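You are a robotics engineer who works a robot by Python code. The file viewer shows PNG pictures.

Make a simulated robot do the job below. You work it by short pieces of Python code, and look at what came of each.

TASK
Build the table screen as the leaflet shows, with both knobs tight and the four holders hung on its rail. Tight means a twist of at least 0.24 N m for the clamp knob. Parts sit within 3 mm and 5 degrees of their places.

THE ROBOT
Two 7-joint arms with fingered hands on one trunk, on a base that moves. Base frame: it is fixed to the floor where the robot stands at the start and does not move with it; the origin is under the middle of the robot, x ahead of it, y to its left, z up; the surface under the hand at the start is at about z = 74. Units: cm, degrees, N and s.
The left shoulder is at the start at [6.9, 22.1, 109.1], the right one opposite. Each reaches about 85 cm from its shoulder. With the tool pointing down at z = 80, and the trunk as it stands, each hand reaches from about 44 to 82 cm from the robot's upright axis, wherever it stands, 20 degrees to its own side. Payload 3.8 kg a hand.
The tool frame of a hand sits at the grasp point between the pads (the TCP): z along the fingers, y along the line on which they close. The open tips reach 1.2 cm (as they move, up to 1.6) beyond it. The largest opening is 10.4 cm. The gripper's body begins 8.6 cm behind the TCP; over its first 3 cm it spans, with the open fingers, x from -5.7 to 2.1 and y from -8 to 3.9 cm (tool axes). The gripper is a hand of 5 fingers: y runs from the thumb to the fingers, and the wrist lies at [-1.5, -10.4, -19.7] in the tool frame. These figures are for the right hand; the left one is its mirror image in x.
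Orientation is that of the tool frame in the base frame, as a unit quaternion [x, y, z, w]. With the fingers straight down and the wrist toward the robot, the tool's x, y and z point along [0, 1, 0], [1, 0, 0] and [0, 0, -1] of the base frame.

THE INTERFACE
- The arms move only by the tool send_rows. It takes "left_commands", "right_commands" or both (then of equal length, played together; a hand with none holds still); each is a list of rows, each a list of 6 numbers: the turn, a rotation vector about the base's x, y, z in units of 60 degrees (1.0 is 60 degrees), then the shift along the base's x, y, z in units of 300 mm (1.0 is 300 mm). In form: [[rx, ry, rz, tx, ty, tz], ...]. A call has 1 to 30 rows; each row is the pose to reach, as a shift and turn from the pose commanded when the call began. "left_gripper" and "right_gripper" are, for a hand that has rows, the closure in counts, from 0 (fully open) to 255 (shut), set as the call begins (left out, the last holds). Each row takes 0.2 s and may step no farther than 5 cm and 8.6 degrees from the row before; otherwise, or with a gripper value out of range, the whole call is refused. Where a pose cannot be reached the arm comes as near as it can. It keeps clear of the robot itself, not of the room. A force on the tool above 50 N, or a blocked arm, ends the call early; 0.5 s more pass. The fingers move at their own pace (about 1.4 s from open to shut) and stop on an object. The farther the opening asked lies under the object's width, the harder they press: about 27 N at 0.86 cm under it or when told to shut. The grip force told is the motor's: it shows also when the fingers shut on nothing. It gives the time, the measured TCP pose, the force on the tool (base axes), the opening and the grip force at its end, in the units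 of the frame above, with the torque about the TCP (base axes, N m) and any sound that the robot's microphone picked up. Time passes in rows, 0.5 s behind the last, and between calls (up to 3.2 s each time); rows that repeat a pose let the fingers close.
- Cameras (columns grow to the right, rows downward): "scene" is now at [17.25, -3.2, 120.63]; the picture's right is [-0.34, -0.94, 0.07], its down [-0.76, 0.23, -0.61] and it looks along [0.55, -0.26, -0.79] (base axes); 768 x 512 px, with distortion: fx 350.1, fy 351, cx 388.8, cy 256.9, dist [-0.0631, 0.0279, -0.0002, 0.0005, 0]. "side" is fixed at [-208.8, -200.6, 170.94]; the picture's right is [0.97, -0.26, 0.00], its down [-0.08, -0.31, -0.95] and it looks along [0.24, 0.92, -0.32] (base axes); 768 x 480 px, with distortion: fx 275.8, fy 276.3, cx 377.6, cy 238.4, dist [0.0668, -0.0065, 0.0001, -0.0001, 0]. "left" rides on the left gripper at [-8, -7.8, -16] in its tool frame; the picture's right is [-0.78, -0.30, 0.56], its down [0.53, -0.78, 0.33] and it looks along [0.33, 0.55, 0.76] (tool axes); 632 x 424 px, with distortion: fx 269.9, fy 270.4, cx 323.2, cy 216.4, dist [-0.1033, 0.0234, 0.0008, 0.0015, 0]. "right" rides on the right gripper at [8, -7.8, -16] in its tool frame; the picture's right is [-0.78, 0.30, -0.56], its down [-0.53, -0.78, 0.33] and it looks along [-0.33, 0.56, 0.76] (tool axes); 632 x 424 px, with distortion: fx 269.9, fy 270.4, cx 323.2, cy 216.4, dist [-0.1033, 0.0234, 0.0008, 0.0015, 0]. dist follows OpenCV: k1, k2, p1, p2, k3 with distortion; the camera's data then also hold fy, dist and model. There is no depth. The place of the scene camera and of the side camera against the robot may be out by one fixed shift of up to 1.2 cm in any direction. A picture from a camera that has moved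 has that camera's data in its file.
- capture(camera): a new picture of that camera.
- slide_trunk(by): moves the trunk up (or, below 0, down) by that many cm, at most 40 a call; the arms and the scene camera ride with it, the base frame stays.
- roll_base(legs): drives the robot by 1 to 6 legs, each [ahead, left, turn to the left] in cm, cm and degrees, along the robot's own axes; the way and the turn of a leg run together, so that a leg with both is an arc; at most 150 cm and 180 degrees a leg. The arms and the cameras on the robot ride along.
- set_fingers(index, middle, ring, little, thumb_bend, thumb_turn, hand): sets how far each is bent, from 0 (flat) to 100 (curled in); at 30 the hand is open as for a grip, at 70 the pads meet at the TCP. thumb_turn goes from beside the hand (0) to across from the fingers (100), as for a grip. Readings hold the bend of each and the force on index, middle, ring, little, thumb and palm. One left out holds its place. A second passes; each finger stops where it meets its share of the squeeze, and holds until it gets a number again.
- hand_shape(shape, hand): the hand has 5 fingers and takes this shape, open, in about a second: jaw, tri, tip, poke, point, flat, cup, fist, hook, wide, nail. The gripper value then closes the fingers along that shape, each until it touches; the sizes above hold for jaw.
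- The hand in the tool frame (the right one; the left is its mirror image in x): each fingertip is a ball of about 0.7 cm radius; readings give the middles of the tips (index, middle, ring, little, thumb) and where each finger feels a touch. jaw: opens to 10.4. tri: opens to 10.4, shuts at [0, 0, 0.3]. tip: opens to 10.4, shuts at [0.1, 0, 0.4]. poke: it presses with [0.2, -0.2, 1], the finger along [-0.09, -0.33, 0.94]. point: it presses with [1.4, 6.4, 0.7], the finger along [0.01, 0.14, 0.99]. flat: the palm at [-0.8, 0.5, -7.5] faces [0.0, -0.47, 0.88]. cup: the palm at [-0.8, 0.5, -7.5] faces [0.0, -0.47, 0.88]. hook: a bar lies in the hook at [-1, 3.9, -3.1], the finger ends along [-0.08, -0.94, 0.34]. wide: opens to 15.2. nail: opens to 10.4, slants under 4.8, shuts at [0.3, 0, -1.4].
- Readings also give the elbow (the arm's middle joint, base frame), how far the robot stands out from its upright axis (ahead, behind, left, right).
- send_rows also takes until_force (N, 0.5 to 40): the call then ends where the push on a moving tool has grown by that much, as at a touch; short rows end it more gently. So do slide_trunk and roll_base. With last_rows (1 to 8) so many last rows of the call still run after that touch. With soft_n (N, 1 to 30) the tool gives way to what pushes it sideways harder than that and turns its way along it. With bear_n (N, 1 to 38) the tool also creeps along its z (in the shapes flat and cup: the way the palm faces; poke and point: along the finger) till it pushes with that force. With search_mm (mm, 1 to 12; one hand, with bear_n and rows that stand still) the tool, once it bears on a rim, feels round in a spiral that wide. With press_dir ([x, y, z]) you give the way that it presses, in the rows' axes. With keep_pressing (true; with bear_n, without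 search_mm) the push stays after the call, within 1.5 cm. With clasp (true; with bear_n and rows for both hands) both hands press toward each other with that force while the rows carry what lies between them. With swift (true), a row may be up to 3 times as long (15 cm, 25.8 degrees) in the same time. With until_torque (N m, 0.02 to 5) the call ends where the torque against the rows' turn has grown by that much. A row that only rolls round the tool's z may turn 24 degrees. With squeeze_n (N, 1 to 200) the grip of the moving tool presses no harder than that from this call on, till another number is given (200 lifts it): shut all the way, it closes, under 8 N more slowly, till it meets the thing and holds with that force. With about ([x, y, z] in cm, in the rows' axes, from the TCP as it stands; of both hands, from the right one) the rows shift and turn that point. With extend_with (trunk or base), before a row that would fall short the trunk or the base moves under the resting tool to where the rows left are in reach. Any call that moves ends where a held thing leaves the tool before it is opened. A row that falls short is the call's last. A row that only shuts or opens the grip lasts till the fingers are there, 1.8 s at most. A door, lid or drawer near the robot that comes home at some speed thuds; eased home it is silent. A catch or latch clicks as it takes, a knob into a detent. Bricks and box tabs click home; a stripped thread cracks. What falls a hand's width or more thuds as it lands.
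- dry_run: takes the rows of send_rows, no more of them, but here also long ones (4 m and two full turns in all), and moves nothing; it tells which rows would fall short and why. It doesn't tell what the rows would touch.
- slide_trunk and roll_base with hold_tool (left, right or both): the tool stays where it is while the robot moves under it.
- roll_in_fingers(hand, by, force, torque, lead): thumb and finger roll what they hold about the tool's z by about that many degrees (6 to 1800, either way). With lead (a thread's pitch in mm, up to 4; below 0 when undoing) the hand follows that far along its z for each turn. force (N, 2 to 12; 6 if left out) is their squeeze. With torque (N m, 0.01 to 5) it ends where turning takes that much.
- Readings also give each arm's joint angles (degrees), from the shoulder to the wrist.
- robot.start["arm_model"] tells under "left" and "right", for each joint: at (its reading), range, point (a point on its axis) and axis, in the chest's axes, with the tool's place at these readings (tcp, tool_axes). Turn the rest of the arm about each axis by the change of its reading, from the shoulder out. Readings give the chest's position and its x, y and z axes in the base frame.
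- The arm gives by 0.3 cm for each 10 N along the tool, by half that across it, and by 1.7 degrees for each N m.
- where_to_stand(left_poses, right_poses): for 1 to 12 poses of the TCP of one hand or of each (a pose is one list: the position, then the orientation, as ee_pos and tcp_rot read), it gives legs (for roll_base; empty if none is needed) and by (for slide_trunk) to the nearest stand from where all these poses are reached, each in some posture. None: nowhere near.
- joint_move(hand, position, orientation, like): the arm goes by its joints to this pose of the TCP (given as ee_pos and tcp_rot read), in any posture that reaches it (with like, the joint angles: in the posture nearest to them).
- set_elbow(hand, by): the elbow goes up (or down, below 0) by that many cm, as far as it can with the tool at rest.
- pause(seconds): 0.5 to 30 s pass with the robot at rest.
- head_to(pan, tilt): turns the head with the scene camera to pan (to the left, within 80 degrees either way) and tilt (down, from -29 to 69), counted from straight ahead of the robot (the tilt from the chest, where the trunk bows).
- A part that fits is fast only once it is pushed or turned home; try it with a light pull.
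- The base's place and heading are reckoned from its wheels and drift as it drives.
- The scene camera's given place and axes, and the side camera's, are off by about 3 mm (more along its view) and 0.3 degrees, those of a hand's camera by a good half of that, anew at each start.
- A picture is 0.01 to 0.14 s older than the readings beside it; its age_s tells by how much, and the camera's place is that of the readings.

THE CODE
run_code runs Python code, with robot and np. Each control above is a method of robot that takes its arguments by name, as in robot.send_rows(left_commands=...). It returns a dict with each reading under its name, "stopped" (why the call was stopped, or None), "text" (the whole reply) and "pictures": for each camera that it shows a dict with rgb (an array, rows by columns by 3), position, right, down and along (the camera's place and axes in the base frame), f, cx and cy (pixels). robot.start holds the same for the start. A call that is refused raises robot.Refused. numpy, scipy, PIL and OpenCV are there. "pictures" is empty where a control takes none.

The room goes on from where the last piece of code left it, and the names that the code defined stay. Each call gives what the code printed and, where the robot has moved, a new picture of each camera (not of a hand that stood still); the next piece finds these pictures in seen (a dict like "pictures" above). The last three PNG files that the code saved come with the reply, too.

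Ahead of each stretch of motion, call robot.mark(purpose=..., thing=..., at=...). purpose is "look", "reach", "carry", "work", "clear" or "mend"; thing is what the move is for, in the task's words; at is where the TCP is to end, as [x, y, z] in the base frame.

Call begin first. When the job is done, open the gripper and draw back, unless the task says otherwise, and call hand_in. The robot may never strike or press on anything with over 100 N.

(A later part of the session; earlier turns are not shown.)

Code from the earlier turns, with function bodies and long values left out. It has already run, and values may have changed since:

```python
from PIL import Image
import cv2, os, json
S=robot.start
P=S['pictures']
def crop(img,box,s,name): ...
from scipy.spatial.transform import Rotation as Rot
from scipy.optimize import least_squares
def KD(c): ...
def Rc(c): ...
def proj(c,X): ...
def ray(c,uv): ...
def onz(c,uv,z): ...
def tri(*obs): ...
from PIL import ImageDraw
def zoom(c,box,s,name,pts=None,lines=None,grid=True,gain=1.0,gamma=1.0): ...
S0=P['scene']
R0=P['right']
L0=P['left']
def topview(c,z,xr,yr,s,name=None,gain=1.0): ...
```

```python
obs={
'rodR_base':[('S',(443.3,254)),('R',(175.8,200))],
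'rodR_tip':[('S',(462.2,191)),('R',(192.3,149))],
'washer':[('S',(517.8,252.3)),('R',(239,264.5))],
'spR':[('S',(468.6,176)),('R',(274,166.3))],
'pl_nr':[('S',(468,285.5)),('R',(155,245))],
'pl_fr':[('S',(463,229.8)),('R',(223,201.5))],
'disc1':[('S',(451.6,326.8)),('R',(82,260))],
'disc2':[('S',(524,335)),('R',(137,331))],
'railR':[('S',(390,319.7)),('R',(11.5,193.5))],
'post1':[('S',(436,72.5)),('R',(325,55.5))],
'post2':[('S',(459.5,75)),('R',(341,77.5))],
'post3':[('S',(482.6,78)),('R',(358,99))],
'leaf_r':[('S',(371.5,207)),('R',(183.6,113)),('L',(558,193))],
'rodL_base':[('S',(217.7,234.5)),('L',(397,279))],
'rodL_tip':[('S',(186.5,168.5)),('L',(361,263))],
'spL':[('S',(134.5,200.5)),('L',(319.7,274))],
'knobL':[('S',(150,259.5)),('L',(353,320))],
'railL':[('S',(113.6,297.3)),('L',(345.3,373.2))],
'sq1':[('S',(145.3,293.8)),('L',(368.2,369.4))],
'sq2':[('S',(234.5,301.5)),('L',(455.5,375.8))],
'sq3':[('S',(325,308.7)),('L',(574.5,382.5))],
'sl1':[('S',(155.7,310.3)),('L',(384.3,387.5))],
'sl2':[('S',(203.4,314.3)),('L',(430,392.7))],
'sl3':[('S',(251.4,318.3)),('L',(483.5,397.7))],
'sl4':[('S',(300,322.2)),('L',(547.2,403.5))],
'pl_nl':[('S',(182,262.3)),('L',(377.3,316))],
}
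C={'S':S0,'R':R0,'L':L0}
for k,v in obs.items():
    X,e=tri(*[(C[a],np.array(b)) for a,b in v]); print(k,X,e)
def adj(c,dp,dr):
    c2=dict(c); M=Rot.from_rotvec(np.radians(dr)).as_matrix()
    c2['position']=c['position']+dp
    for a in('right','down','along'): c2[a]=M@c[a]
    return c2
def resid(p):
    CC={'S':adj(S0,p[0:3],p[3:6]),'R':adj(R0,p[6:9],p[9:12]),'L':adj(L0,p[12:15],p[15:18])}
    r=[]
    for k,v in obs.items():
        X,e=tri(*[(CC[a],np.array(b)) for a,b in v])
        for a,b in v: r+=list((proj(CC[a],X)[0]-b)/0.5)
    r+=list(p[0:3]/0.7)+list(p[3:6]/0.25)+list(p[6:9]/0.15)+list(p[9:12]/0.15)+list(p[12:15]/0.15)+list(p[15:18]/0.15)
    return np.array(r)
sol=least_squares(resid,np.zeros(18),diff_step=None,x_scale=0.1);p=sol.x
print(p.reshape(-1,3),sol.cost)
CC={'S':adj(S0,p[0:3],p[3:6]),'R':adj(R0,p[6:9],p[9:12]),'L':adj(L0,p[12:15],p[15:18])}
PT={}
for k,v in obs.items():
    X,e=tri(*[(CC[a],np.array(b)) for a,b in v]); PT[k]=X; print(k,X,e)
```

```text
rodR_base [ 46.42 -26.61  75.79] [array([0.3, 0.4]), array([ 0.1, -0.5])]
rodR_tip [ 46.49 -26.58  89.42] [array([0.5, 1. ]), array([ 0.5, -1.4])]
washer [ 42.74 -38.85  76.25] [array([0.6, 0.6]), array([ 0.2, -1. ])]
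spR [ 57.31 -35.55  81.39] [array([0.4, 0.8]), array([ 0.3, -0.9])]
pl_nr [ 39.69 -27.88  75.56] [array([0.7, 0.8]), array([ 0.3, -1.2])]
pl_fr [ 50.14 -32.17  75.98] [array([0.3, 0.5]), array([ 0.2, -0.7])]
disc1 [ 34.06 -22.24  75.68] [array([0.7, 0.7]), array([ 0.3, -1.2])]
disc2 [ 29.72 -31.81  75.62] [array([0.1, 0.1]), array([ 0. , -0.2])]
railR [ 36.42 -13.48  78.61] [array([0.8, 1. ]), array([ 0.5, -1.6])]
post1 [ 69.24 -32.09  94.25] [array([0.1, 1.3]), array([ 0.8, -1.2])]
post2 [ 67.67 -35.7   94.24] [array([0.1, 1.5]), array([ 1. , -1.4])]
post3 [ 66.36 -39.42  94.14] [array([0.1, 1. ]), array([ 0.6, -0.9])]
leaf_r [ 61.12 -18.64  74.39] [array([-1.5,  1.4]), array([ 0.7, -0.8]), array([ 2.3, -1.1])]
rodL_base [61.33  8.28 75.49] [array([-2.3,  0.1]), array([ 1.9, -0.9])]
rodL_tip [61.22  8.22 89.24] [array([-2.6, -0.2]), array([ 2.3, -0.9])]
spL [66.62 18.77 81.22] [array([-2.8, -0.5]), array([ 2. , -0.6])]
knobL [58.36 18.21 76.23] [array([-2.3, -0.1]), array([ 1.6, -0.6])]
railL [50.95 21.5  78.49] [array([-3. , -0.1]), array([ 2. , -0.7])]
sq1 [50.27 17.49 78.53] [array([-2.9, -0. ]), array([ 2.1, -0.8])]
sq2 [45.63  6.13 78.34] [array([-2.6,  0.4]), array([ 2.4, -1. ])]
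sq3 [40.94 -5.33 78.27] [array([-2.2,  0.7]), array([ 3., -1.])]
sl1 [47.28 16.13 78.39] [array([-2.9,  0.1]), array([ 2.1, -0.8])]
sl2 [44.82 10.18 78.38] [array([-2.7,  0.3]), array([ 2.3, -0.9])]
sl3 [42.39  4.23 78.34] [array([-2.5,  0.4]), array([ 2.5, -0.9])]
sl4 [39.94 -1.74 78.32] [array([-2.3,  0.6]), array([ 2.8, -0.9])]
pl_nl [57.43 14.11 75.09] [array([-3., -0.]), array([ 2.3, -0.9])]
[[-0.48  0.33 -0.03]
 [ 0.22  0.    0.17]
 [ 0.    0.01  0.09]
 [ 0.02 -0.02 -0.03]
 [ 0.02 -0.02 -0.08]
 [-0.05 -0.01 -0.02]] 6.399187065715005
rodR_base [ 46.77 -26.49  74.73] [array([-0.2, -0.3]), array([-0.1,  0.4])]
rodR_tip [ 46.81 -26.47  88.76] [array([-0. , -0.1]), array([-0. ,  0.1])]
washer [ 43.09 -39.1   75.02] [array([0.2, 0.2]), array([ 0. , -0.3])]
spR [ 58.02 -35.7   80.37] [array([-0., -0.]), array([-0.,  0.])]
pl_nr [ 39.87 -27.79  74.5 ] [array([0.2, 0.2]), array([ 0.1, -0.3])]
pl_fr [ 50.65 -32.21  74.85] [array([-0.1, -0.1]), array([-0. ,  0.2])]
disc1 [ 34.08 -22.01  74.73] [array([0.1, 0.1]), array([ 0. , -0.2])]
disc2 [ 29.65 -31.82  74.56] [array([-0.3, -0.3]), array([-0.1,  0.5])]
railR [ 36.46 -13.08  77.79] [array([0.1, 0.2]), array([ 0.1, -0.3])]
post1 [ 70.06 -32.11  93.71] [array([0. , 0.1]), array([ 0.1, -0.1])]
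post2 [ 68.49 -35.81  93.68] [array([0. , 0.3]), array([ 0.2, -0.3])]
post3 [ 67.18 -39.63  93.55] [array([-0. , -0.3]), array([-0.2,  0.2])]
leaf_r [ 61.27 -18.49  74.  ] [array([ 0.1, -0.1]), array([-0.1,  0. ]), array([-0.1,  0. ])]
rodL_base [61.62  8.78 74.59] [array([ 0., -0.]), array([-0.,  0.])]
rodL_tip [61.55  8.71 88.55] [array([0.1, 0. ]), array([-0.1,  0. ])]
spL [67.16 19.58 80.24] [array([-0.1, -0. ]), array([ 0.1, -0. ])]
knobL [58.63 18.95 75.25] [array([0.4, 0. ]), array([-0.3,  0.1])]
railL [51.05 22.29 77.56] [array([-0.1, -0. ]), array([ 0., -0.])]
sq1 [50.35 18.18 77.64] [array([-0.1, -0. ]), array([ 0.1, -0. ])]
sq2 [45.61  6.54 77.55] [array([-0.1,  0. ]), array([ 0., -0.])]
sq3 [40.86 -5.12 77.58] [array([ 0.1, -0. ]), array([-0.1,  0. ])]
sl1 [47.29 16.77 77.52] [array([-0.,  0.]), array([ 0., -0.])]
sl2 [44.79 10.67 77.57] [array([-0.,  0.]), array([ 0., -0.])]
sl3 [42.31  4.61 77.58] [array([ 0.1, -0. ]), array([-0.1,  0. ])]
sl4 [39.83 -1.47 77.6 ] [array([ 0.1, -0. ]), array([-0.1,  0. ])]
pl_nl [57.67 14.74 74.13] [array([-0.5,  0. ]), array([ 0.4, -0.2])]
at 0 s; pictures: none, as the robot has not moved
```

```python
from scipy.ndimage import map_coordinates, gaussian_filter
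S1,R1,L1=CC['S'],CC['R'],CC['L']
def smooth(c):
    if '_g' not in c or c.get('_gid')!=id(c['rgb']):
        c['_g']=np.stack([gaussian_filter(c['rgb'][...,i].astype(float),0.6) for i in range(3)],-1); c['_gid']=id(c['rgb'])
    return c['_g']
def find_edges(c,uv,nrm,w=2.5,pol=0):
    g=smooth(c); ts=np.arange(-w-0.5,w+0.51,0.125)
    U=uv[:,None,:]+ts[None,:,None]*nrm[:,None,:]
    prof=np.stack([map_coordinates(g[...,i],[U[...,1],U[...,0]],order=3,mode='nearest',prefilter=False) for i in range(3)],-1)
    d=prof[:,8:]-prof[:,:-8]; tt=ts[4:-4]
    mag=np.linalg.norm(d,axis=-1) if pol==0 else np.clip(pol*d.sum(-1)/1.73,0,None)
    i=mag.argmax(1); m=mag.max(1)
    ok=(i>0)&(i<len(tt)-1)&(uv[:,0]>2)&(uv[:,1]>2)&(uv[:,0]<g.shape[1]-3)&(uv[:,1]<g.shape[0]-3)
    return uv+tt[i][:,None]*nrm,m,ok
def fit(model,p0,w=(3,2,1.5),prior=None,thr=4,verbose=True):
    """model(p)-> list of (cam, pts3d Nx3 as polyline[, pol]); fits p to image edges"""
    p=np.array(p0,float)
    for ww in w:
        E=[]
        for it in model(p):
            c,X=it[0],it[1]; pol=it[2] if len(it)>2 else 0
            uv=proj(c,X); t=np.gradient(uv,axis=0); t/=np.linalg.norm(t,axis=1,keepdims=True)+1e-9
            n=np.c_[t[:,1],-t[:,0]]; e,m,ok=find_edges(c,uv,n,ww,pol); ok&=m>thr
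            E.append((e,n,ok))
        def res(q):
            r=[]
            for it,(e,n,ok) in zip(model(q),E):
                r.append((((proj(it[0],it[1])-e)*n).sum(1))[ok])
            if prior is not None: r.append(np.array(prior(q),float))
            return np.concatenate(r)
        s=least_squares(res,p,loss='soft_l1',f_scale=0.3); p=s.x
    r=res(p)
    if verbose: print('fit',np.round(p,2),'n',len(r),'med',np.round(np.median(abs(r)),2))
    return p
def circ(c,r,a0=0,a1=360,n=48,R=None):
    a=np.radians(np.linspace(a0,a1,n)); Q=np.c_[r*np.cos(a),r*np.sin(a),0*a]
    if R is not None: Q=Q@R.T
    return np.array(c)+Q
def seg(a,b,n=16,m=0.1):
    t=np.linspace(m,1-m,n)[:,None]; return np.array(a)*(1-t)+np.array(b)*t
def az(c,p): return np.degrees(np.arctan2(c['position'][1]-p[1],c['position'][0]-p[0]))
def discfit(cams,c0,r0,rh=None):
    def m(p):
        L=[]
        for c in cams:
            a=az(c,p); L.append((c,circ(p[:3],p[3],a+95,a+265,30)))
            if rh: L.append((c,circ(p[:3],p[4],0,360,24)))
        return L
    return fit(m,list(c0)+[r0]+([rh] if rh else [])),m
res={}
for k,cams,r0 in [('disc1',[S1,R1],2.7),('disc2',[S1,R1],2.7),('washer',[S1,R1],2.0),('spR',[S1,R1],2.0),('spL',[S1,L1],2.0)]:
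    print(k,end=' '); res[k]=discfit(cams,PT[k],r0,0.65)[0]
print(onz(S1,(593,262.5),75.1))
big=fit(lambda p:[(S1,circ(p[:3],p[3],n=90)),(S1,circ(p[:3],0.65,n=20)),(R1,circ(p[:3],p[3],20,230,n=60))],list(onz(S1,(593,262.5),75.1))+[7.9])
zoom(R1,(30,200,330,424),5,'a.png',lines=[proj(R1,circ(big[:3],big[3],n=90)),proj(R1,circ(big[:3]*[1,1,0]+[0,0,73.9],big[3],n=90))]+[proj(R1,circ(res[k][:3],res[k][3])) for k in res])
zoom(S1,(420,210,720,390),5,'b.png',lines=[proj(S1,circ(big[:3],big[3],n=90)),proj(S1,circ(big[:3]*[1,1,0]+[0,0,73.9],big[3],n=90))]+[proj(S1,circ(res[k][:3],res[k][3])) for k in res]+[proj(S1,circ(res[k][:3]*[1,1,0]+[0,0,73.9],res[k][3])) for k in res],gain=1.4)
```

```text
disc1 fit [ 34.08 -21.97  74.74   2.72   0.65] n 102 med 0.12
disc2 fit [ 29.53 -31.71  74.71   2.73   0.64] n 104 med 0.1
washer fit [ 43.09 -39.14  74.94   2.     0.61] n 108 med 0.01
spR fit [ 58.11 -35.76  80.25   2.03   0.61] n 108 med 0.13
spL fit [67.18 19.63 80.1   2.03  0.61] n 108 med 0.14
[ 37.23 -50.97  75.1 ]
fit [ 36.71 -49.85  76.14   7.52] n 168 med 0.12
at 0 s; pictures: a.png, b.png
```

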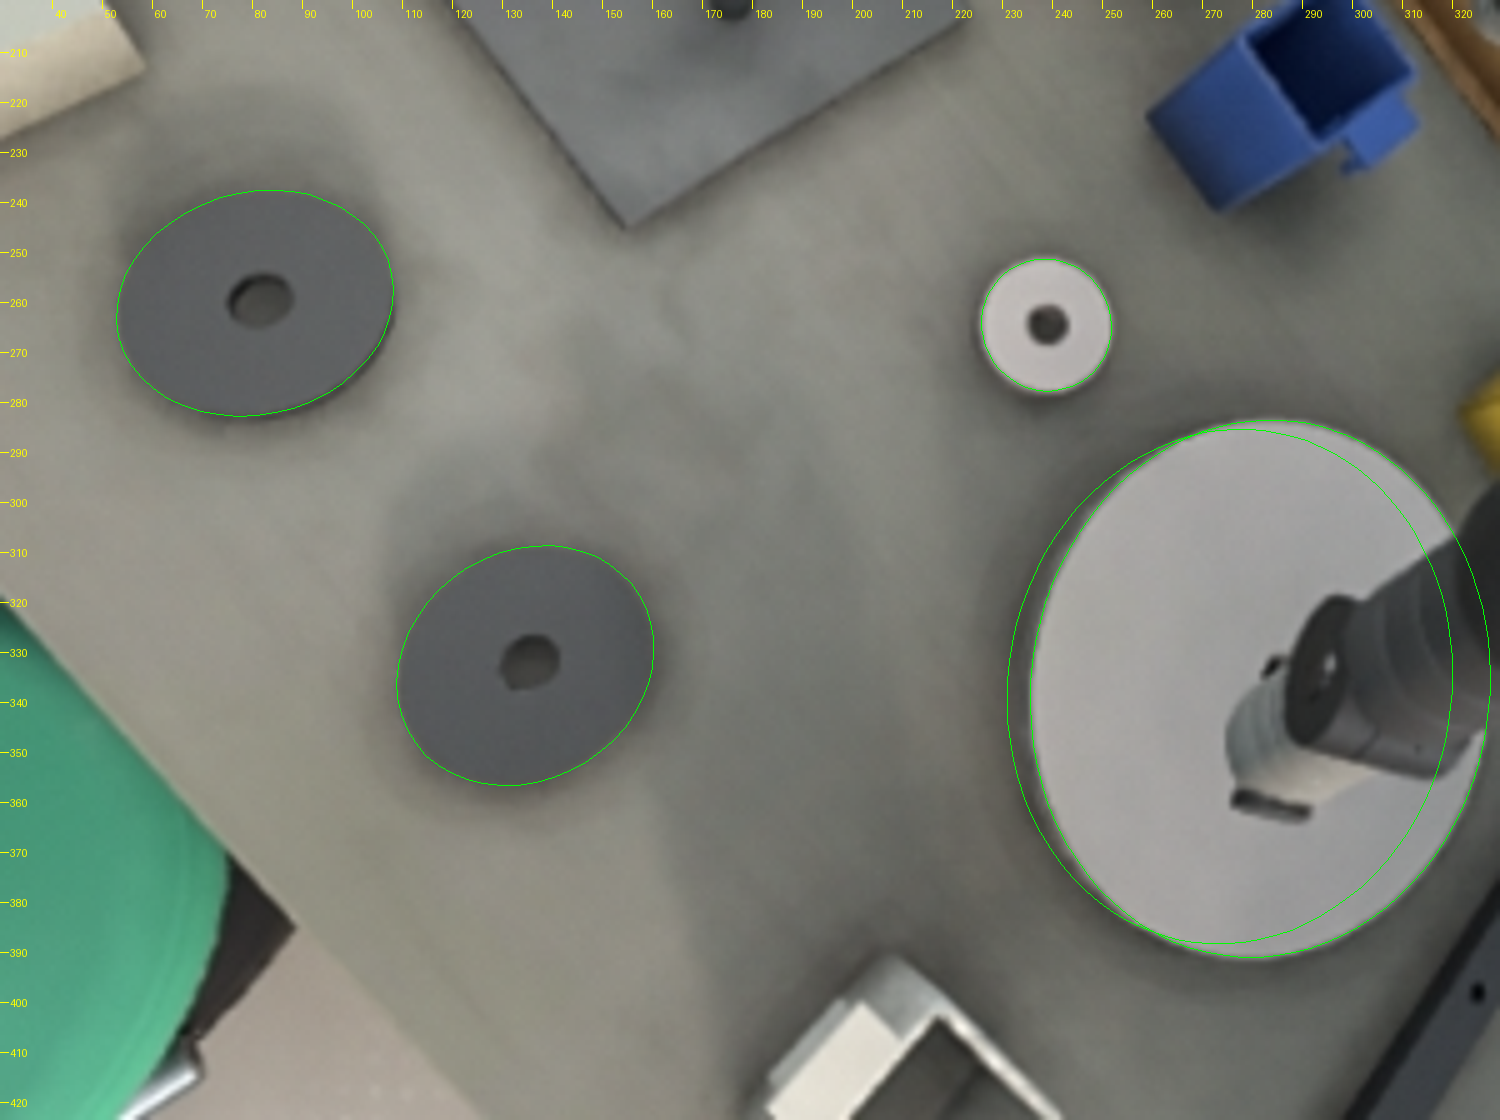

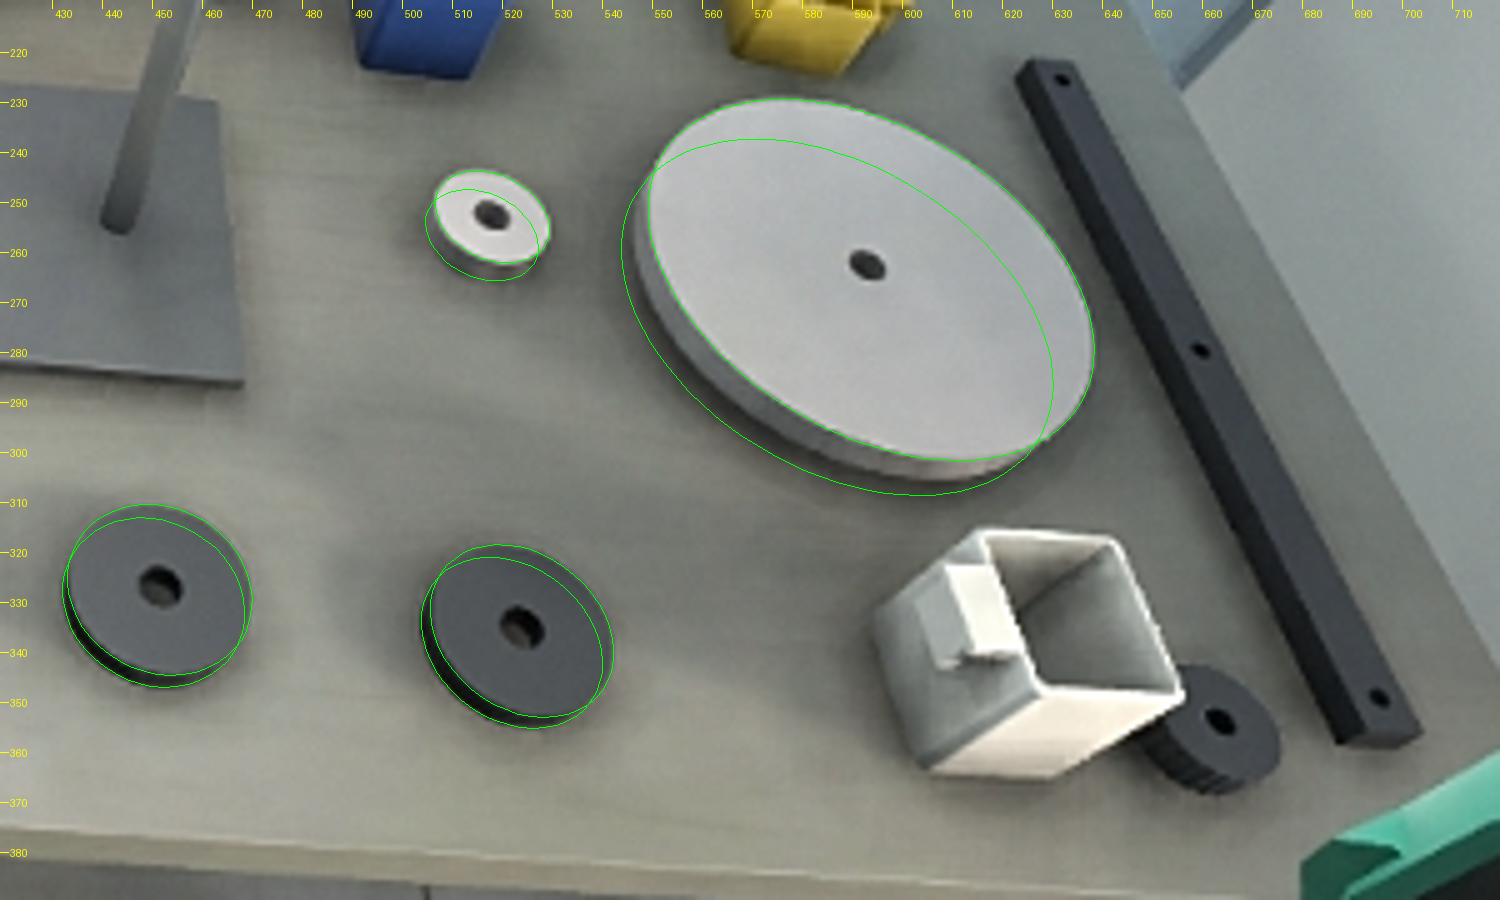

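```python
AM=S['arm_model']
def chest(st): return np.array(st['chest position'],float),np.array(st['chest axes'],float).T
def fk(hand,q,ch,full=False):
    m=AM[hand]; R=np.eye(3); t=np.zeros(3); pts=[]; axs=[]
    for i in range(7):
        a=np.array(m['axis'][i]); a=a/np.linalg.norm(a); p=np.array(m['point'][i])
        pts.append(R@p+t); axs.append(R@a)
        Ri=Rot.from_rotvec(a*np.radians(q[i]-m['at'][i])).as_matrix()
        t=R@(p-Ri@p)+t; R=R@Ri
    cp,cR=ch
    pos=cp+cR@(R@np.array(m['tcp'])+t); Rt=cR@R@np.array(m['tool_axes']).T
    if full: return pos,Rt,np.array(pts)@cR.T+cp,np.array(axs)@cR.T
    return pos,Rt
def ik(hand,pos,Rt,q0,ch,iters=60,margin=3,wq=0.0):
    rg=np.array(AM[hand]['range']); lo=rg[:,0]+margin; hi=rg[:,1]-margin; q=np.clip(np.array(q0,float),lo,hi)
    for it in range(iters):
        p,R,pts,axs=fk(hand,q,ch,True)
        e=np.r_[pos-p,30*Rot.from_matrix(Rt@R.T).as_rotvec()]
        if np.linalg.norm(e)<0.02: break
        J=np.r_[np.cross(axs,p-pts).T,30*axs.T]
        act=np.ones(7,bool)
        for _ in range(4):
            Ja=J*act; dq=np.degrees(Ja.T@np.linalg.solve(Ja@Ja.T+2*np.eye(6),e))
            bad=((q<=lo+1e-6)&(dq<0))|((q>=hi-1e-6)&(dq>0))
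            if not bad.any(): break
            act&=~bad
        mx=abs(dq).max()
        if mx>12: dq*=12/mx
        q=np.clip(q+dq,lo,hi)
    p,R,pts,axs=fk(hand,q,ch,True)
    return q,np.linalg.norm(pos-p),np.degrees(Rot.from_matrix(Rt@R.T).magnitude()),pts
ch0=chest(S)
for h in('left','right'):
    p,R,pts,axs=fk(h,S[h+'_joint angles'],ch0,True); print(p,S[h+'_ee_pos']); print(pts); print('wrist in tool',(pts-p)@R, axs@R)
RD=np.array([[0,1,0],[1,0,0],[0,0,-1.]]).T
def ori(yaw=0,pitch=0,roll=0):
    """yaw about base z; pitch>0: fingers point forward (toward tool y); roll about tool y"""
    return Rot.from_euler('z',yaw,degrees=True).as_matrix()@RD@Rot.from_euler('x',-pitch,degrees=True).as_matrix()@Rot.from_euler('y',roll,degrees=True).as_matrix()
print(ori(0,30,0),ori(0,0,25))
```

```text
[ 55.96   5.75 103.78] [56.06, 5.82, 103.92]
[[  6.86  15.23 109.03]
 [  6.86  22.13 109.03]
 [ 14.71  24.41 105.88]
 [ 34.33  27.95 100.49]
 [ 39.86  21.6  107.41]
 [ 45.53   7.24 123.52]
 [ 48.84   7.25 119.12]]
wrist in tool [[  9.52 -49.1   -5.21]
 [ 16.42 -49.1   -5.21]
 [ 18.7  -41.24  -2.06]
 [ 22.22 -21.62   3.31]
 [ 15.86 -16.09  -3.62]
 [  1.5  -10.45 -19.73]
 [  1.51  -7.14 -15.33]] [[-1.   -0.   -0.  ]
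 [-0.    0.37 -0.93]
 [-0.26 -0.9  -0.36]
 [-0.75 -0.04  0.66]
 [ 0.64 -0.25  0.72]
 [-0.7  -0.57  0.43]
 [-0.   -0.6  -0.8 ]]
[ 37.97 -39.72  98.93] [38.1, -39.62, 98.94]
[[  6.86 -15.19 109.03]
 [  6.86 -22.09 109.03]
 [  2.58 -28.44 113.29]
 [ -4.85 -44.59 123.82]
 [  6.02 -45.18 123.14]
 [ 27.5  -41.18 118.64]
 [ 30.81 -41.19 114.26]]
wrist in tool [[ 24.51 -31.09 -10.18]
 [ 17.61 -31.1  -10.17]
 [ 11.26 -35.37 -14.42]
 [ -4.91 -42.79 -24.92]
 [ -5.5  -31.92 -24.23]
 [ -1.5  -10.45 -19.72]
 [ -1.5   -7.14 -15.33]] [[-1.   -0.    0.  ]
 [ 0.   -0.71  0.71]
 [-0.72 -0.49 -0.49]
 [ 0.52  0.08 -0.85]
 [ 0.18  0.96  0.2 ]
 [-0.96  0.21 -0.16]
 [-0.    0.6   0.8 ]]
[[ 0.    0.87  0.5 ]
 [ 1.    0.    0.  ]
 [ 0.    0.5  -0.87]] [[ 0.    1.    0.  ]
 [ 0.91  0.    0.42]
 [ 0.42  0.   -0.91]]
at 0 s; pictures: none, as the robot has not moved
```

```python
from scipy.spatial.transform import Slerp
ST=dict(S)
def upd(r):
    global ST
    for k,v in r.items():
        if k not in('pictures','text'): ST[k]=v
    return r
def pose(h): return np.array(ST[h+'_ee_pos'],float),Rot.from_quat(ST[h+'_tcp_rot']).as_matrix()
def torow(h,p,R,base=None):
    p0,R0_=base or pose(h)
    return [float(x) for x in np.r_[np.degrees(Rot.from_matrix(R@R0_.T).as_rotvec())/60,(np.array(p)-p0)/30]]
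def path(h,wps,v=4.0,w=7.5,blend=5.0,ease=True,start=None,vend=None):
    """wps: list of (pos,R or None). Rounded corners, eased speed. Returns list of (p,R)."""
    p0,R0_=start or pose(h); Ps=[p0];Rs=[R0_]
    for p,R in wps: Ps.append(np.array(p,float)); Rs.append(Rs[-1] if R is None else R)
    n=len(Ps); sl=Slerp(np.arange(n),Rot.from_matrix(np.array(Rs))); Ps=np.array(Ps)
    lin=lambda u:np.array([np.interp(u,np.arange(n),Ps[:,k]) for k in range(3)]).T
    U=np.linspace(0,n-1,200*(n-1)+1); X=lin(U)
    for i in range(1,n-1):
        la=np.linalg.norm(Ps[i]-Ps[i-1]);lb=np.linalg.norm(Ps[i+1]-Ps[i])
        if la<1e-3 or lb<1e-3: continue
        fa=min(0.5,blend/la);fb=min(0.5,blend/lb); m=(U>i-fa)&(U<i+fb)
        t=np.where(U[m]<i,0.5*(U[m]-(i-fa))/fa,0.5+0.5*(U[m]-i)/fb)[:,None]
        X[m]=(1-t)**2*lin([i-fa])+2*t*(1-t)*Ps[i]+t**2*lin([i+fb])
    RR=sl(U); ds=np.linalg.norm(np.diff(X,axis=0),axis=1); da=np.degrees((RR[1:]*RR[:-1].inv()).magnitude())
    s=np.r_[0,np.cumsum(np.maximum(ds/v,da/w)+1e-9)]; T=s[-1]
    for N in range(1,200):
        k=np.arange(N)+0.5
        sp=np.minimum(1,np.minimum(k/2.0+0.15,(N-k)/3.0+0.1)) if ease else np.ones(N)
        if sp.sum()>=T-1e-4: break
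    cs=np.cumsum(sp)/sp.sum()*T; u=np.interp(cs,s,U)
    return [(np.array([np.interp(a,U,X[:,k]) for k in range(3)]),sl(min(a,n-1)).as_matrix()) for a in u]
def rows(h,pp): return [torow(h,p,R) for p,R in pp]
def simik(h,pp,q=None,ch=None,show=True):
    q=np.array(ST[h+'_joint angles'] if q is None else q,float); ch=ch or chest(ST); worst=0
    for p,R in pp:
        q,ep,er,pts=ik(h,p,R,q,ch); worst=max(worst,ep+er/2)
    if show: print(h,'q',q.round(0),'elbow',pts[3].round(0),'err',round(ep,2),round(er,1),'worst',round(worst,2))
    return q
def dry(h,wps,**k):
    r=robot.dry_run(**{h+'_commands':[torow(h,np.array(p,float),R) for p,R in wps]}); print('  dry:',r['text'][:600]); return r
rodL=np.array([61.58,8.73,88.6]);rodR=np.array([46.8,-26.48,88.6])
tests=[('right','pad2',[29.5,-31.7,75.3],ori(-20,0,25)),('right','pad2',[29.5,-31.7,75.3],ori(20,0,25)),('right','pad1',[34.1,-22,75.3],ori(20,0,25)),
('right','rodR',[46.8,-26.5,76],ori(0,0,25)),('right','rodL',[61.6,8.7,76],ori(25,0,25)),('left','pad1',[34.1,-22,75.3],ori(-50,0,-25)),('left','rodL',[61.6,8.7,76],ori(-20,0,-25)),
('left','spL',[67.2,19.6,79.5],ori(-20,0,-25)),('right','spR',[58.1,-35.8,79.5],ori(-20,0,25))]
for h,nm,p,R in tests:
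    print(nm,end=' '); simik(h,path(h,[(p,R)])); dry(h,[(p,R)])
```

```text
pad2 right q [-10. 128. -52. 141. 122.  41.  13.] elbow [ 14. -47. 123.] err 1.57 1.9 worst 4.28
  dry: right hand would fall short: row 1 (row 1: joint 4 at its end (1 is at the shoulder); short by 17.7 cm and 21.0 degrees; the last pose is in reach with the trunk moved by 5.0 cm; with extend_with the robot looks for a place from which the rows are in reach)
right fingertips at the last pose, as now bent (base frame): [[35.1, -33.1, 75.3], [34.6, -34.6, 74.5], [34.1, -36.2, 74.1], [33.1, -38.1, 75.2], [23.9, -29.7, 75.2]]
pad2 right q [  75.  115. -104.  129.  131.  -25.  -41.] elbow [ -2. -50. 113.] err 0.0 0.0 worst 0.01
  dry: every row is in reach
right fingertips at the last pose, as now bent (base frame): [[34.6, -29.2, 75.3], [35.2, -30.5, 74.5], [35.8, -32.2, 74.1], [36.3, -34.3, 75.2], [23.8, -33.7, 75.2]]
pad1 right q [ 34. 101. -63. 135.  81. -12.  20.] elbow [  7. -51. 112.] err 0.0 0.0 worst 0.48
  dry: every row is in reach
right fingertips at the last pose, as now bent (base frame): [[39.2, -19.5, 75.3], [39.8, -20.8, 74.5], [40.4, -22.5, 74.1], [40.9, -24.6, 75.2], [28.4, -24.0, 75.2]]
rodR right q [ 27.  87. -42. 120.  64. -25.  50.] elbow [ 10. -51. 106.] err 0.0 0.0 worst 0.01
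  dry: every row is in reach
right fingertips at the last pose, as now bent (base frame): [[52.5, -25.9, 76.0], [52.6, -27.4, 75.2], [52.6, -29.1, 74.8], [52.4, -31.3, 75.9], [40.8, -26.5, 75.9]]
rodL right q [-63. 144.  53. 102.  69. -13.  69.] elbow [ 31. -37. 114.] err 12.25 5.5 worst 15.0
  dry: every row is in reach
right fingertips at the last pose, as now bent (base frame): [[66.5, 11.7, 76.0], [67.2, 10.4, 75.2], [67.9, 8.8, 74.8], [68.6, 6.8, 75.9], [56.1, 6.2, 75.9]]
pad1 left q [ 46.   6. -67. 101.  40. -63.  32.] elbow [24. 23. 86.] err 0.01 0.0 worst 0.02
  dry: every row is in reach
left fingertips at the last pose, as now bent (base frame): [[37.3, -27.0, 75.2], [38.5, -26.1, 74.4], [39.8, -25.1, 74.0], [41.3, -23.5, 75.1], [30.2, -17.6, 75.1]]
rodL left q [ 47.  25. -31.  82.  56. -63.  10.] elbow [25. 33. 88.] err 0.0 0.0 worst 0.01
  dry: every row is in reach
left fingertips at the last pose, as now bent (base frame): [[66.8, 6.0, 75.9], [67.4, 7.4, 75.1], [68.0, 8.9, 74.7], [68.5, 11.1, 75.8], [56.0, 10.5, 75.8]]
spL left q [ 58.  26. -22.  62.  65. -70.  -8.] elbow [28. 34. 93.] err 0.0 0.0 worst 0.01
  dry: every row is in reach
left fingertips at the last pose, as now bent (base frame): [[72.4, 16.9, 79.4], [73.0, 18.3, 78.6], [73.6, 19.8, 78.2], [74.1, 22.0, 79.3], [61.6, 21.4, 79.3]]
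spR right q [ 27.  67. -20. 100.  60. -47.  49.] elbow [ 13. -48.  98.] err 0.0 0.0 worst 0.01
  dry: every row is in reach
right fingertips at the last pose, as now bent (base frame): [[63.7, -37.2, 79.5], [63.2, -38.7, 78.7], [62.7, -40.3, 78.3], [61.7, -42.2, 79.4], [52.5, -33.8, 79.4]]
at 0 s; pictures: scene, side
```

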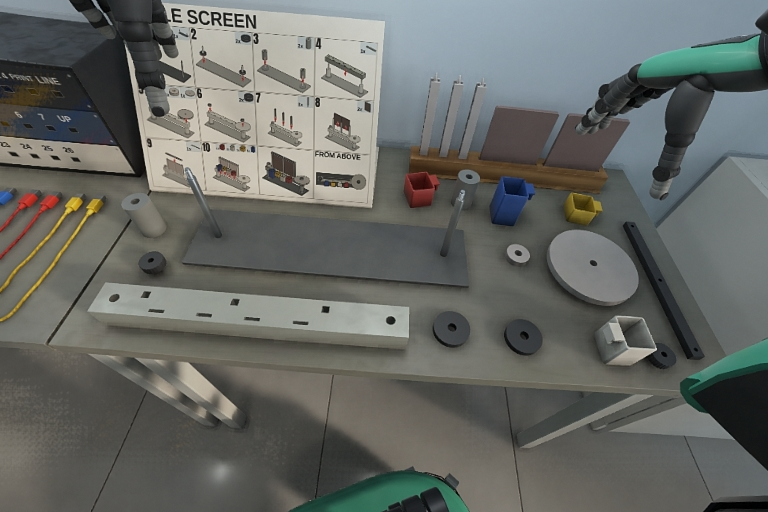

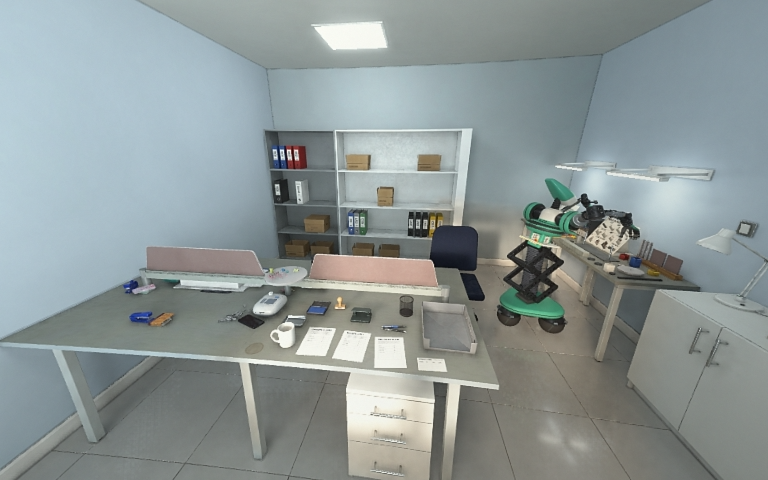

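```python
def show(r,h=None):
    upd(r)
    print('t',r.get('time_s'),'stopped:',r.get('stopped'))
    for hh in([h] if h else['left','right']):
        p,R=pose(hh)
        print(' ',hh,p,'z',R[:,2],'y',R[:,1],'F',ST[hh+'_wrist_force'],'M',ST[hh+'_moment'],'gap',ST[hh+'_finger_gap'],'grip',ST[hh+'_gripper_force'],'ff',ST[hh+'_finger forces'])
        print('   q',ST[hh+'_joint angles'],'tips',ST[hh+'_fingertips'])
    known=set(S.keys())
    for k in r:
        if k not in known: print('  ',k,':',r[k])
    return r
robot.mark(purpose='reach',thing='black pad for the right rod',at=[29.5,-31.7,75.2])
r=robot.hand_shape(shape='tip',hand='right'); print(r['text']); upd(r)
```

```text
time_s: 0.9
left_ee_pos: [56.05, 5.81, 103.92]
left_tcp_rot: [0.707, 0.707, 0.001, 0.001]
left_wrist_force: [0.2, 0.9, 0.2]
left_moment: [0.03, 0.0, -0.05]
left_finger_gap: 10.37
left_gripper_force: 0.1
left_shape: jaw
left_bend: [30.0, 30.0, 30.0, 30.0, 30.0, 97.0]
left_finger forces: [0.0, 0.1, 0.1, 0.0, 0.1, 0.0]
left_fingertips: [[-0.46, 5.82, 0.26], [1.08, 5.92, 0.41], [2.85, 6.02, -0.09], [4.3, 5.71, -1.85], [0.04, -5.92, 0.17]]
left_joint angles: [80.0, 15.1, -38.7, 101.5, 33.3, -115.1, 45.3]
left_elbow: [34.42, 28.09, 100.85]
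right_ee_pos: [38.09, -39.61, 98.95]
right_tcp_rot: [0.707, 0.708, 0.0, 0.0]
right_wrist_force: [0.7, 0.9, -0.6]
right_moment: [0.0, -0.02, 0.02]
right_finger_gap: 10.33
right_gripper_force: 0.0
right_shape: tip
right_bend: [31.0, 90.0, 92.0, 92.0, 30.0, 97.0]
right_finger forces: [0.0, 0.1, 0.1, 0.1, 0.0, 0.0]
right_fingertips: [[0.11, 5.79, 0.3], [-0.91, -0.41, -4.16], [-2.5, -0.8, -5.01], [-3.57, -1.0, -5.51], [-0.06, -5.86, 0.22]]
right_joint angles: [57.0, 133.6, -41.4, 134.3, 110.0, -42.2, 15.6]
right_elbow: [-4.75, -44.62, 124.01]
trunk travel left (down, up): [-17.5, 28.1]
robot x, y, heading: [0.29, -0.14, 0.1]
stands out: [63.6, 33.2, 34.9, 51.7]
chest position: [2.96, 0.01, 109.83]
chest axes: [[0.9785, 0.0, -0.2061], [0.0, 1.0, 0.0001], [0.2061, -0.0001, 0.9785]]
head pan, tilt: [-20.1, 41.4]
at 1 s; pictures: scene, side
```

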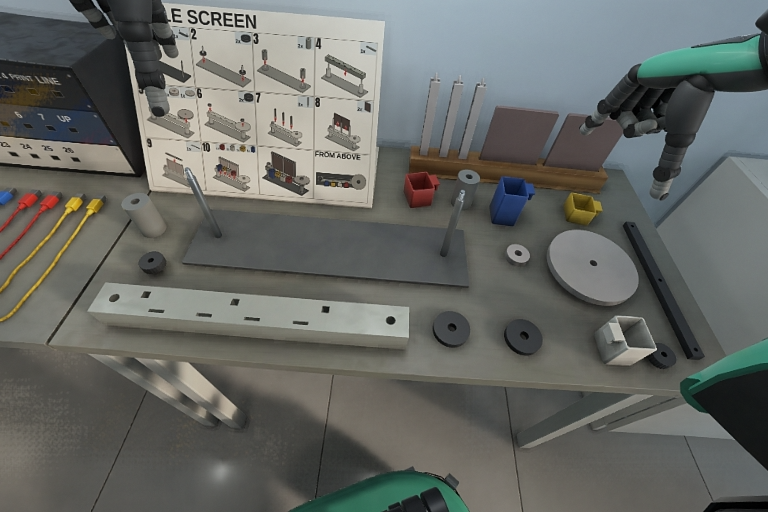

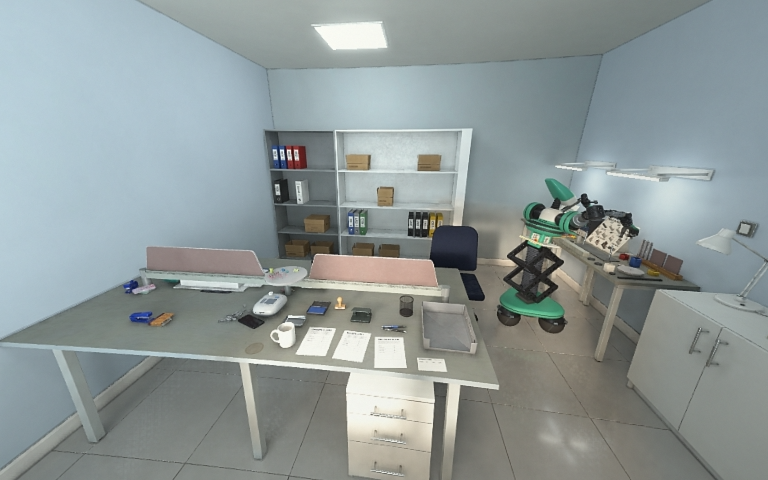

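```python
def send(h,pp,grip=None,quiet=False,**k):
    rr=rows(h,pp); assert len(rr)<=30,len(rr)
    a={h+'_commands':rr}
    if grip is not None: a[h+'_gripper']=int(grip)
    r=robot.send_rows(**a,**k)
    if quiet: upd(r)
    else: show(r,h)
    return r
def go(h,wps,grip=None,v=4.0,w=7.5,blend=5.0,ease=True,check=True,**k):
    pp=path(h,wps,v,w,blend,ease)
    if check:
        d=robot.dry_run(**{h+'_commands':rows(h,pp)})
        if 'every row is in reach' not in d['text']: raise RuntimeError(d['text'])
    return send(h,pp,grip,**k)
def cnt(gap): return int(np.clip(round(255*(1-gap/10.4)),0,255))
def tips(h):
    p,R=pose(h); return p+np.array(ST[h+'_fingertips'])@R.T
pad2=res['disc2'][:3].copy(); pad1=res['disc1'][:3].copy()
Rg=ori(15,0,30)
r=go('right',[([pad2[0],pad2[1]-0.2,84],Rg),([pad2[0],pad2[1]-0.2,78.5],Rg)],grip=cnt(6.8))
print(r['text']); print(tips('right'))
```

```text
t 3.2 stopped: None
  right [ 29.44 -32.08  78.47] z [-0.13  0.48 -0.87] y [ 0.97  0.25 -0.  ] F [0.5, -0.2, -0.2] M [-0.02, 0.02, 0.01] gap 6.64 grip 0.1 ff [0.0, 0.1, 0.0, 0.1, 0.0, 0.0]
   q [78.9, 120.8, -103.9, 130.9, 133.7, -29.6, -36.9] tips [[0.08, 4.06, 0.46], [-0.92, -0.37, -4.64], [-2.49, -0.74, -5.48], [-3.61, -0.74, -6.22], [-0.01, -4.15, 0.33]]
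   right joints allow a turn about the tool's z of : [20.0, -170.0]
time_s: 3.2
left_ee_pos: [56.07, 5.82, 103.89]
left_tcp_rot: [0.707, 0.707, 0.0, 0.0]
left_wrist_force: [-0.2, -0.6, -0.3]
left_moment: [-0.01, -0.01, -0.01]
left_finger_gap: 10.37
left_gripper_force: 0.0
left_shape: jaw
left_bend: [30.0, 30.0, 30.0, 30.0, 30.0, 97.0]
left_finger forces: [0.1, 0.1, 0.0, 0.0, 0.1, 0.0]
left_fingertips: [[-0.46, 5.82, 0.26], [1.08, 5.92, 0.41], [2.85, 6.02, -0.09], [4.3, 5.71, -1.85], [0.04, -5.92, 0.17]]
left_joint angles: [80.0, 15.1, -38.8, 101.4, 33.2, -115.0, 45.3]
left_elbow: [34.42, 28.09, 100.85]
right_ee_pos: [29.44, -32.08, 78.47]
right_tcp_rot: [0.59, 0.765, 0.157, -0.204]
right_wrist_force: [0.5, -0.2, -0.2]
right_moment: [-0.02, 0.02, 0.01]
right_finger_gap: 6.64
right_gripper_force: 0.1
right_shape: tip
right_bend: [44.0, 93.0, 95.0, 96.0, 44.0, 100.0]
right_finger forces: [0.0, 0.1, 0.0, 0.1, 0.0, 0.0]
right_fingertips: [[0.08, 4.06, 0.46], [-0.92, -0.37, -4.64], [-2.49, -0.74, -5.48], [-3.61, -0.74, -6.22], [-0.01, -4.15, 0.33]]
right_joint angles: [78.9, 120.8, -103.9, 130.9, 133.7, -29.6, -36.9]
right_elbow: [-5.13, -48.49, 113.16]
right joints allow a turn about the tool's z of: [20.0, -170.0]
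trunk travel left (down, up): [-17.5, 28.1]
robot x, y, heading: [0.29, -0.14, 0.1]
stands out: [63.6, 33.2, 34.9, 54.7]
chest position: [2.96, 0.02, 109.84]
chest axes: [[0.9786, 0.0, -0.206], [0.0, 1.0, 0.0], [0.206, 0.0, 0.9786]]
head pan, tilt: [-20.1, 41.4]
[[ 33.29 -30.76  78.11]
 [ 29.87 -35.18  82.04]
 [ 29.97 -36.99  81.98]
 [ 30.31 -38.29  82.07]
 [ 25.39 -32.98  78.18]]
at 3 s; pictures: scene, right, side
```

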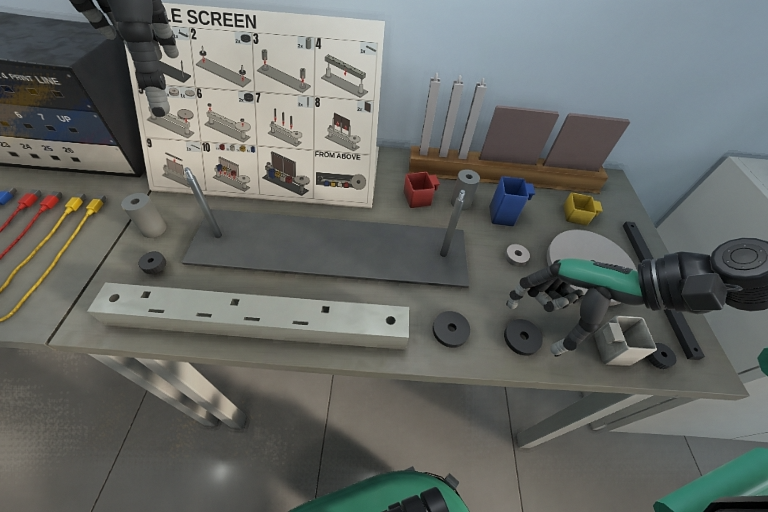

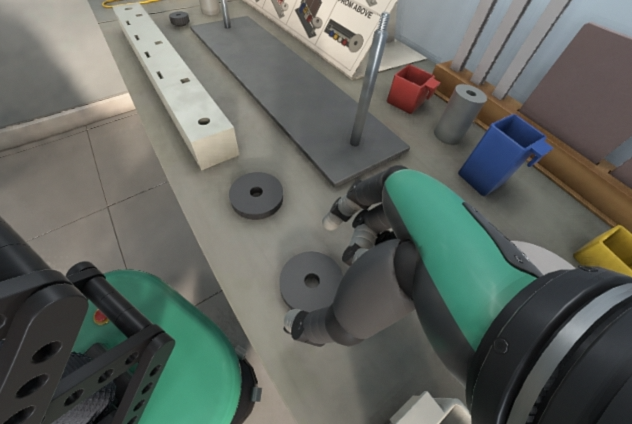

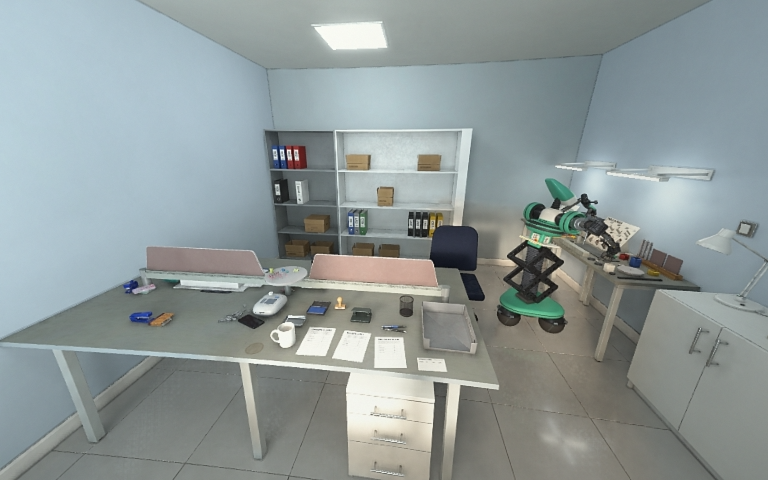

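```python
CAL={'scene':p[0:6].copy(),'right':np.zeros(6),'left':np.zeros(6)}   # hand cams: error in the camera's own axes
def cal(c,name,v=None):
    v=CAL[name] if v is None else v
    if name=='scene': return adj(c,v[:3],v[3:])
    M=Rc(c).T; return adj(c,M@v[:3],M@v[3:])
RAW={'S0':(S0,'scene'),'R0':(R0,'right'),'L0':(L0,'left')}
RAW['R2']=(seen['right'],'right'); RAW['S2']=(seen['scene'],'scene')
c=cal(seen['right'],'right')
zoom(c,(200,150,420,350),6,'a.png',pts=proj(c,tips('right')),lines=[proj(c,circ(pad2,2.72)),proj(c,circ(pad1,2.72)),proj(c,circ(pad2,.63)),proj(c,circ(pad1,.63))],gain=1.3)
zoom(c,(310,0,570,200),6,'b.png',pts=proj(c,[rodR,PT['rodR_base'],res['spR'][:3]]),lines=[proj(c,circ(res['spR'][:3],2.02))],gain=1.3)
c=cal(seen['scene'],'scene')
zoom(c,(480,230,700,380),6,'c.png',pts=proj(c,tips('right')),gain=1.3)
```

```text
Traceback (most recent call last):
  File "code10", line 12, in <module>
    c=cal(seen['scene'],'scene')
  File "code10", line 5, in cal
    if name=='scene': return adj(c,v[:3],v[3:])
                             ~~~^^^^^^^^^^^^^^^
  File "code4", line 34, in adj
    c2=dict(c); M=Rot.from_rotvec(np.radians(dr)).as_matrix()
                  ~~~~~~~~~~~~~~~^^^^^^^^^^^^^^^^
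ValueError: Expected `rot_vec` to have shape (3,) or (N, 3), got (0,)
at 3 s; pictures: a.png, b.png
```

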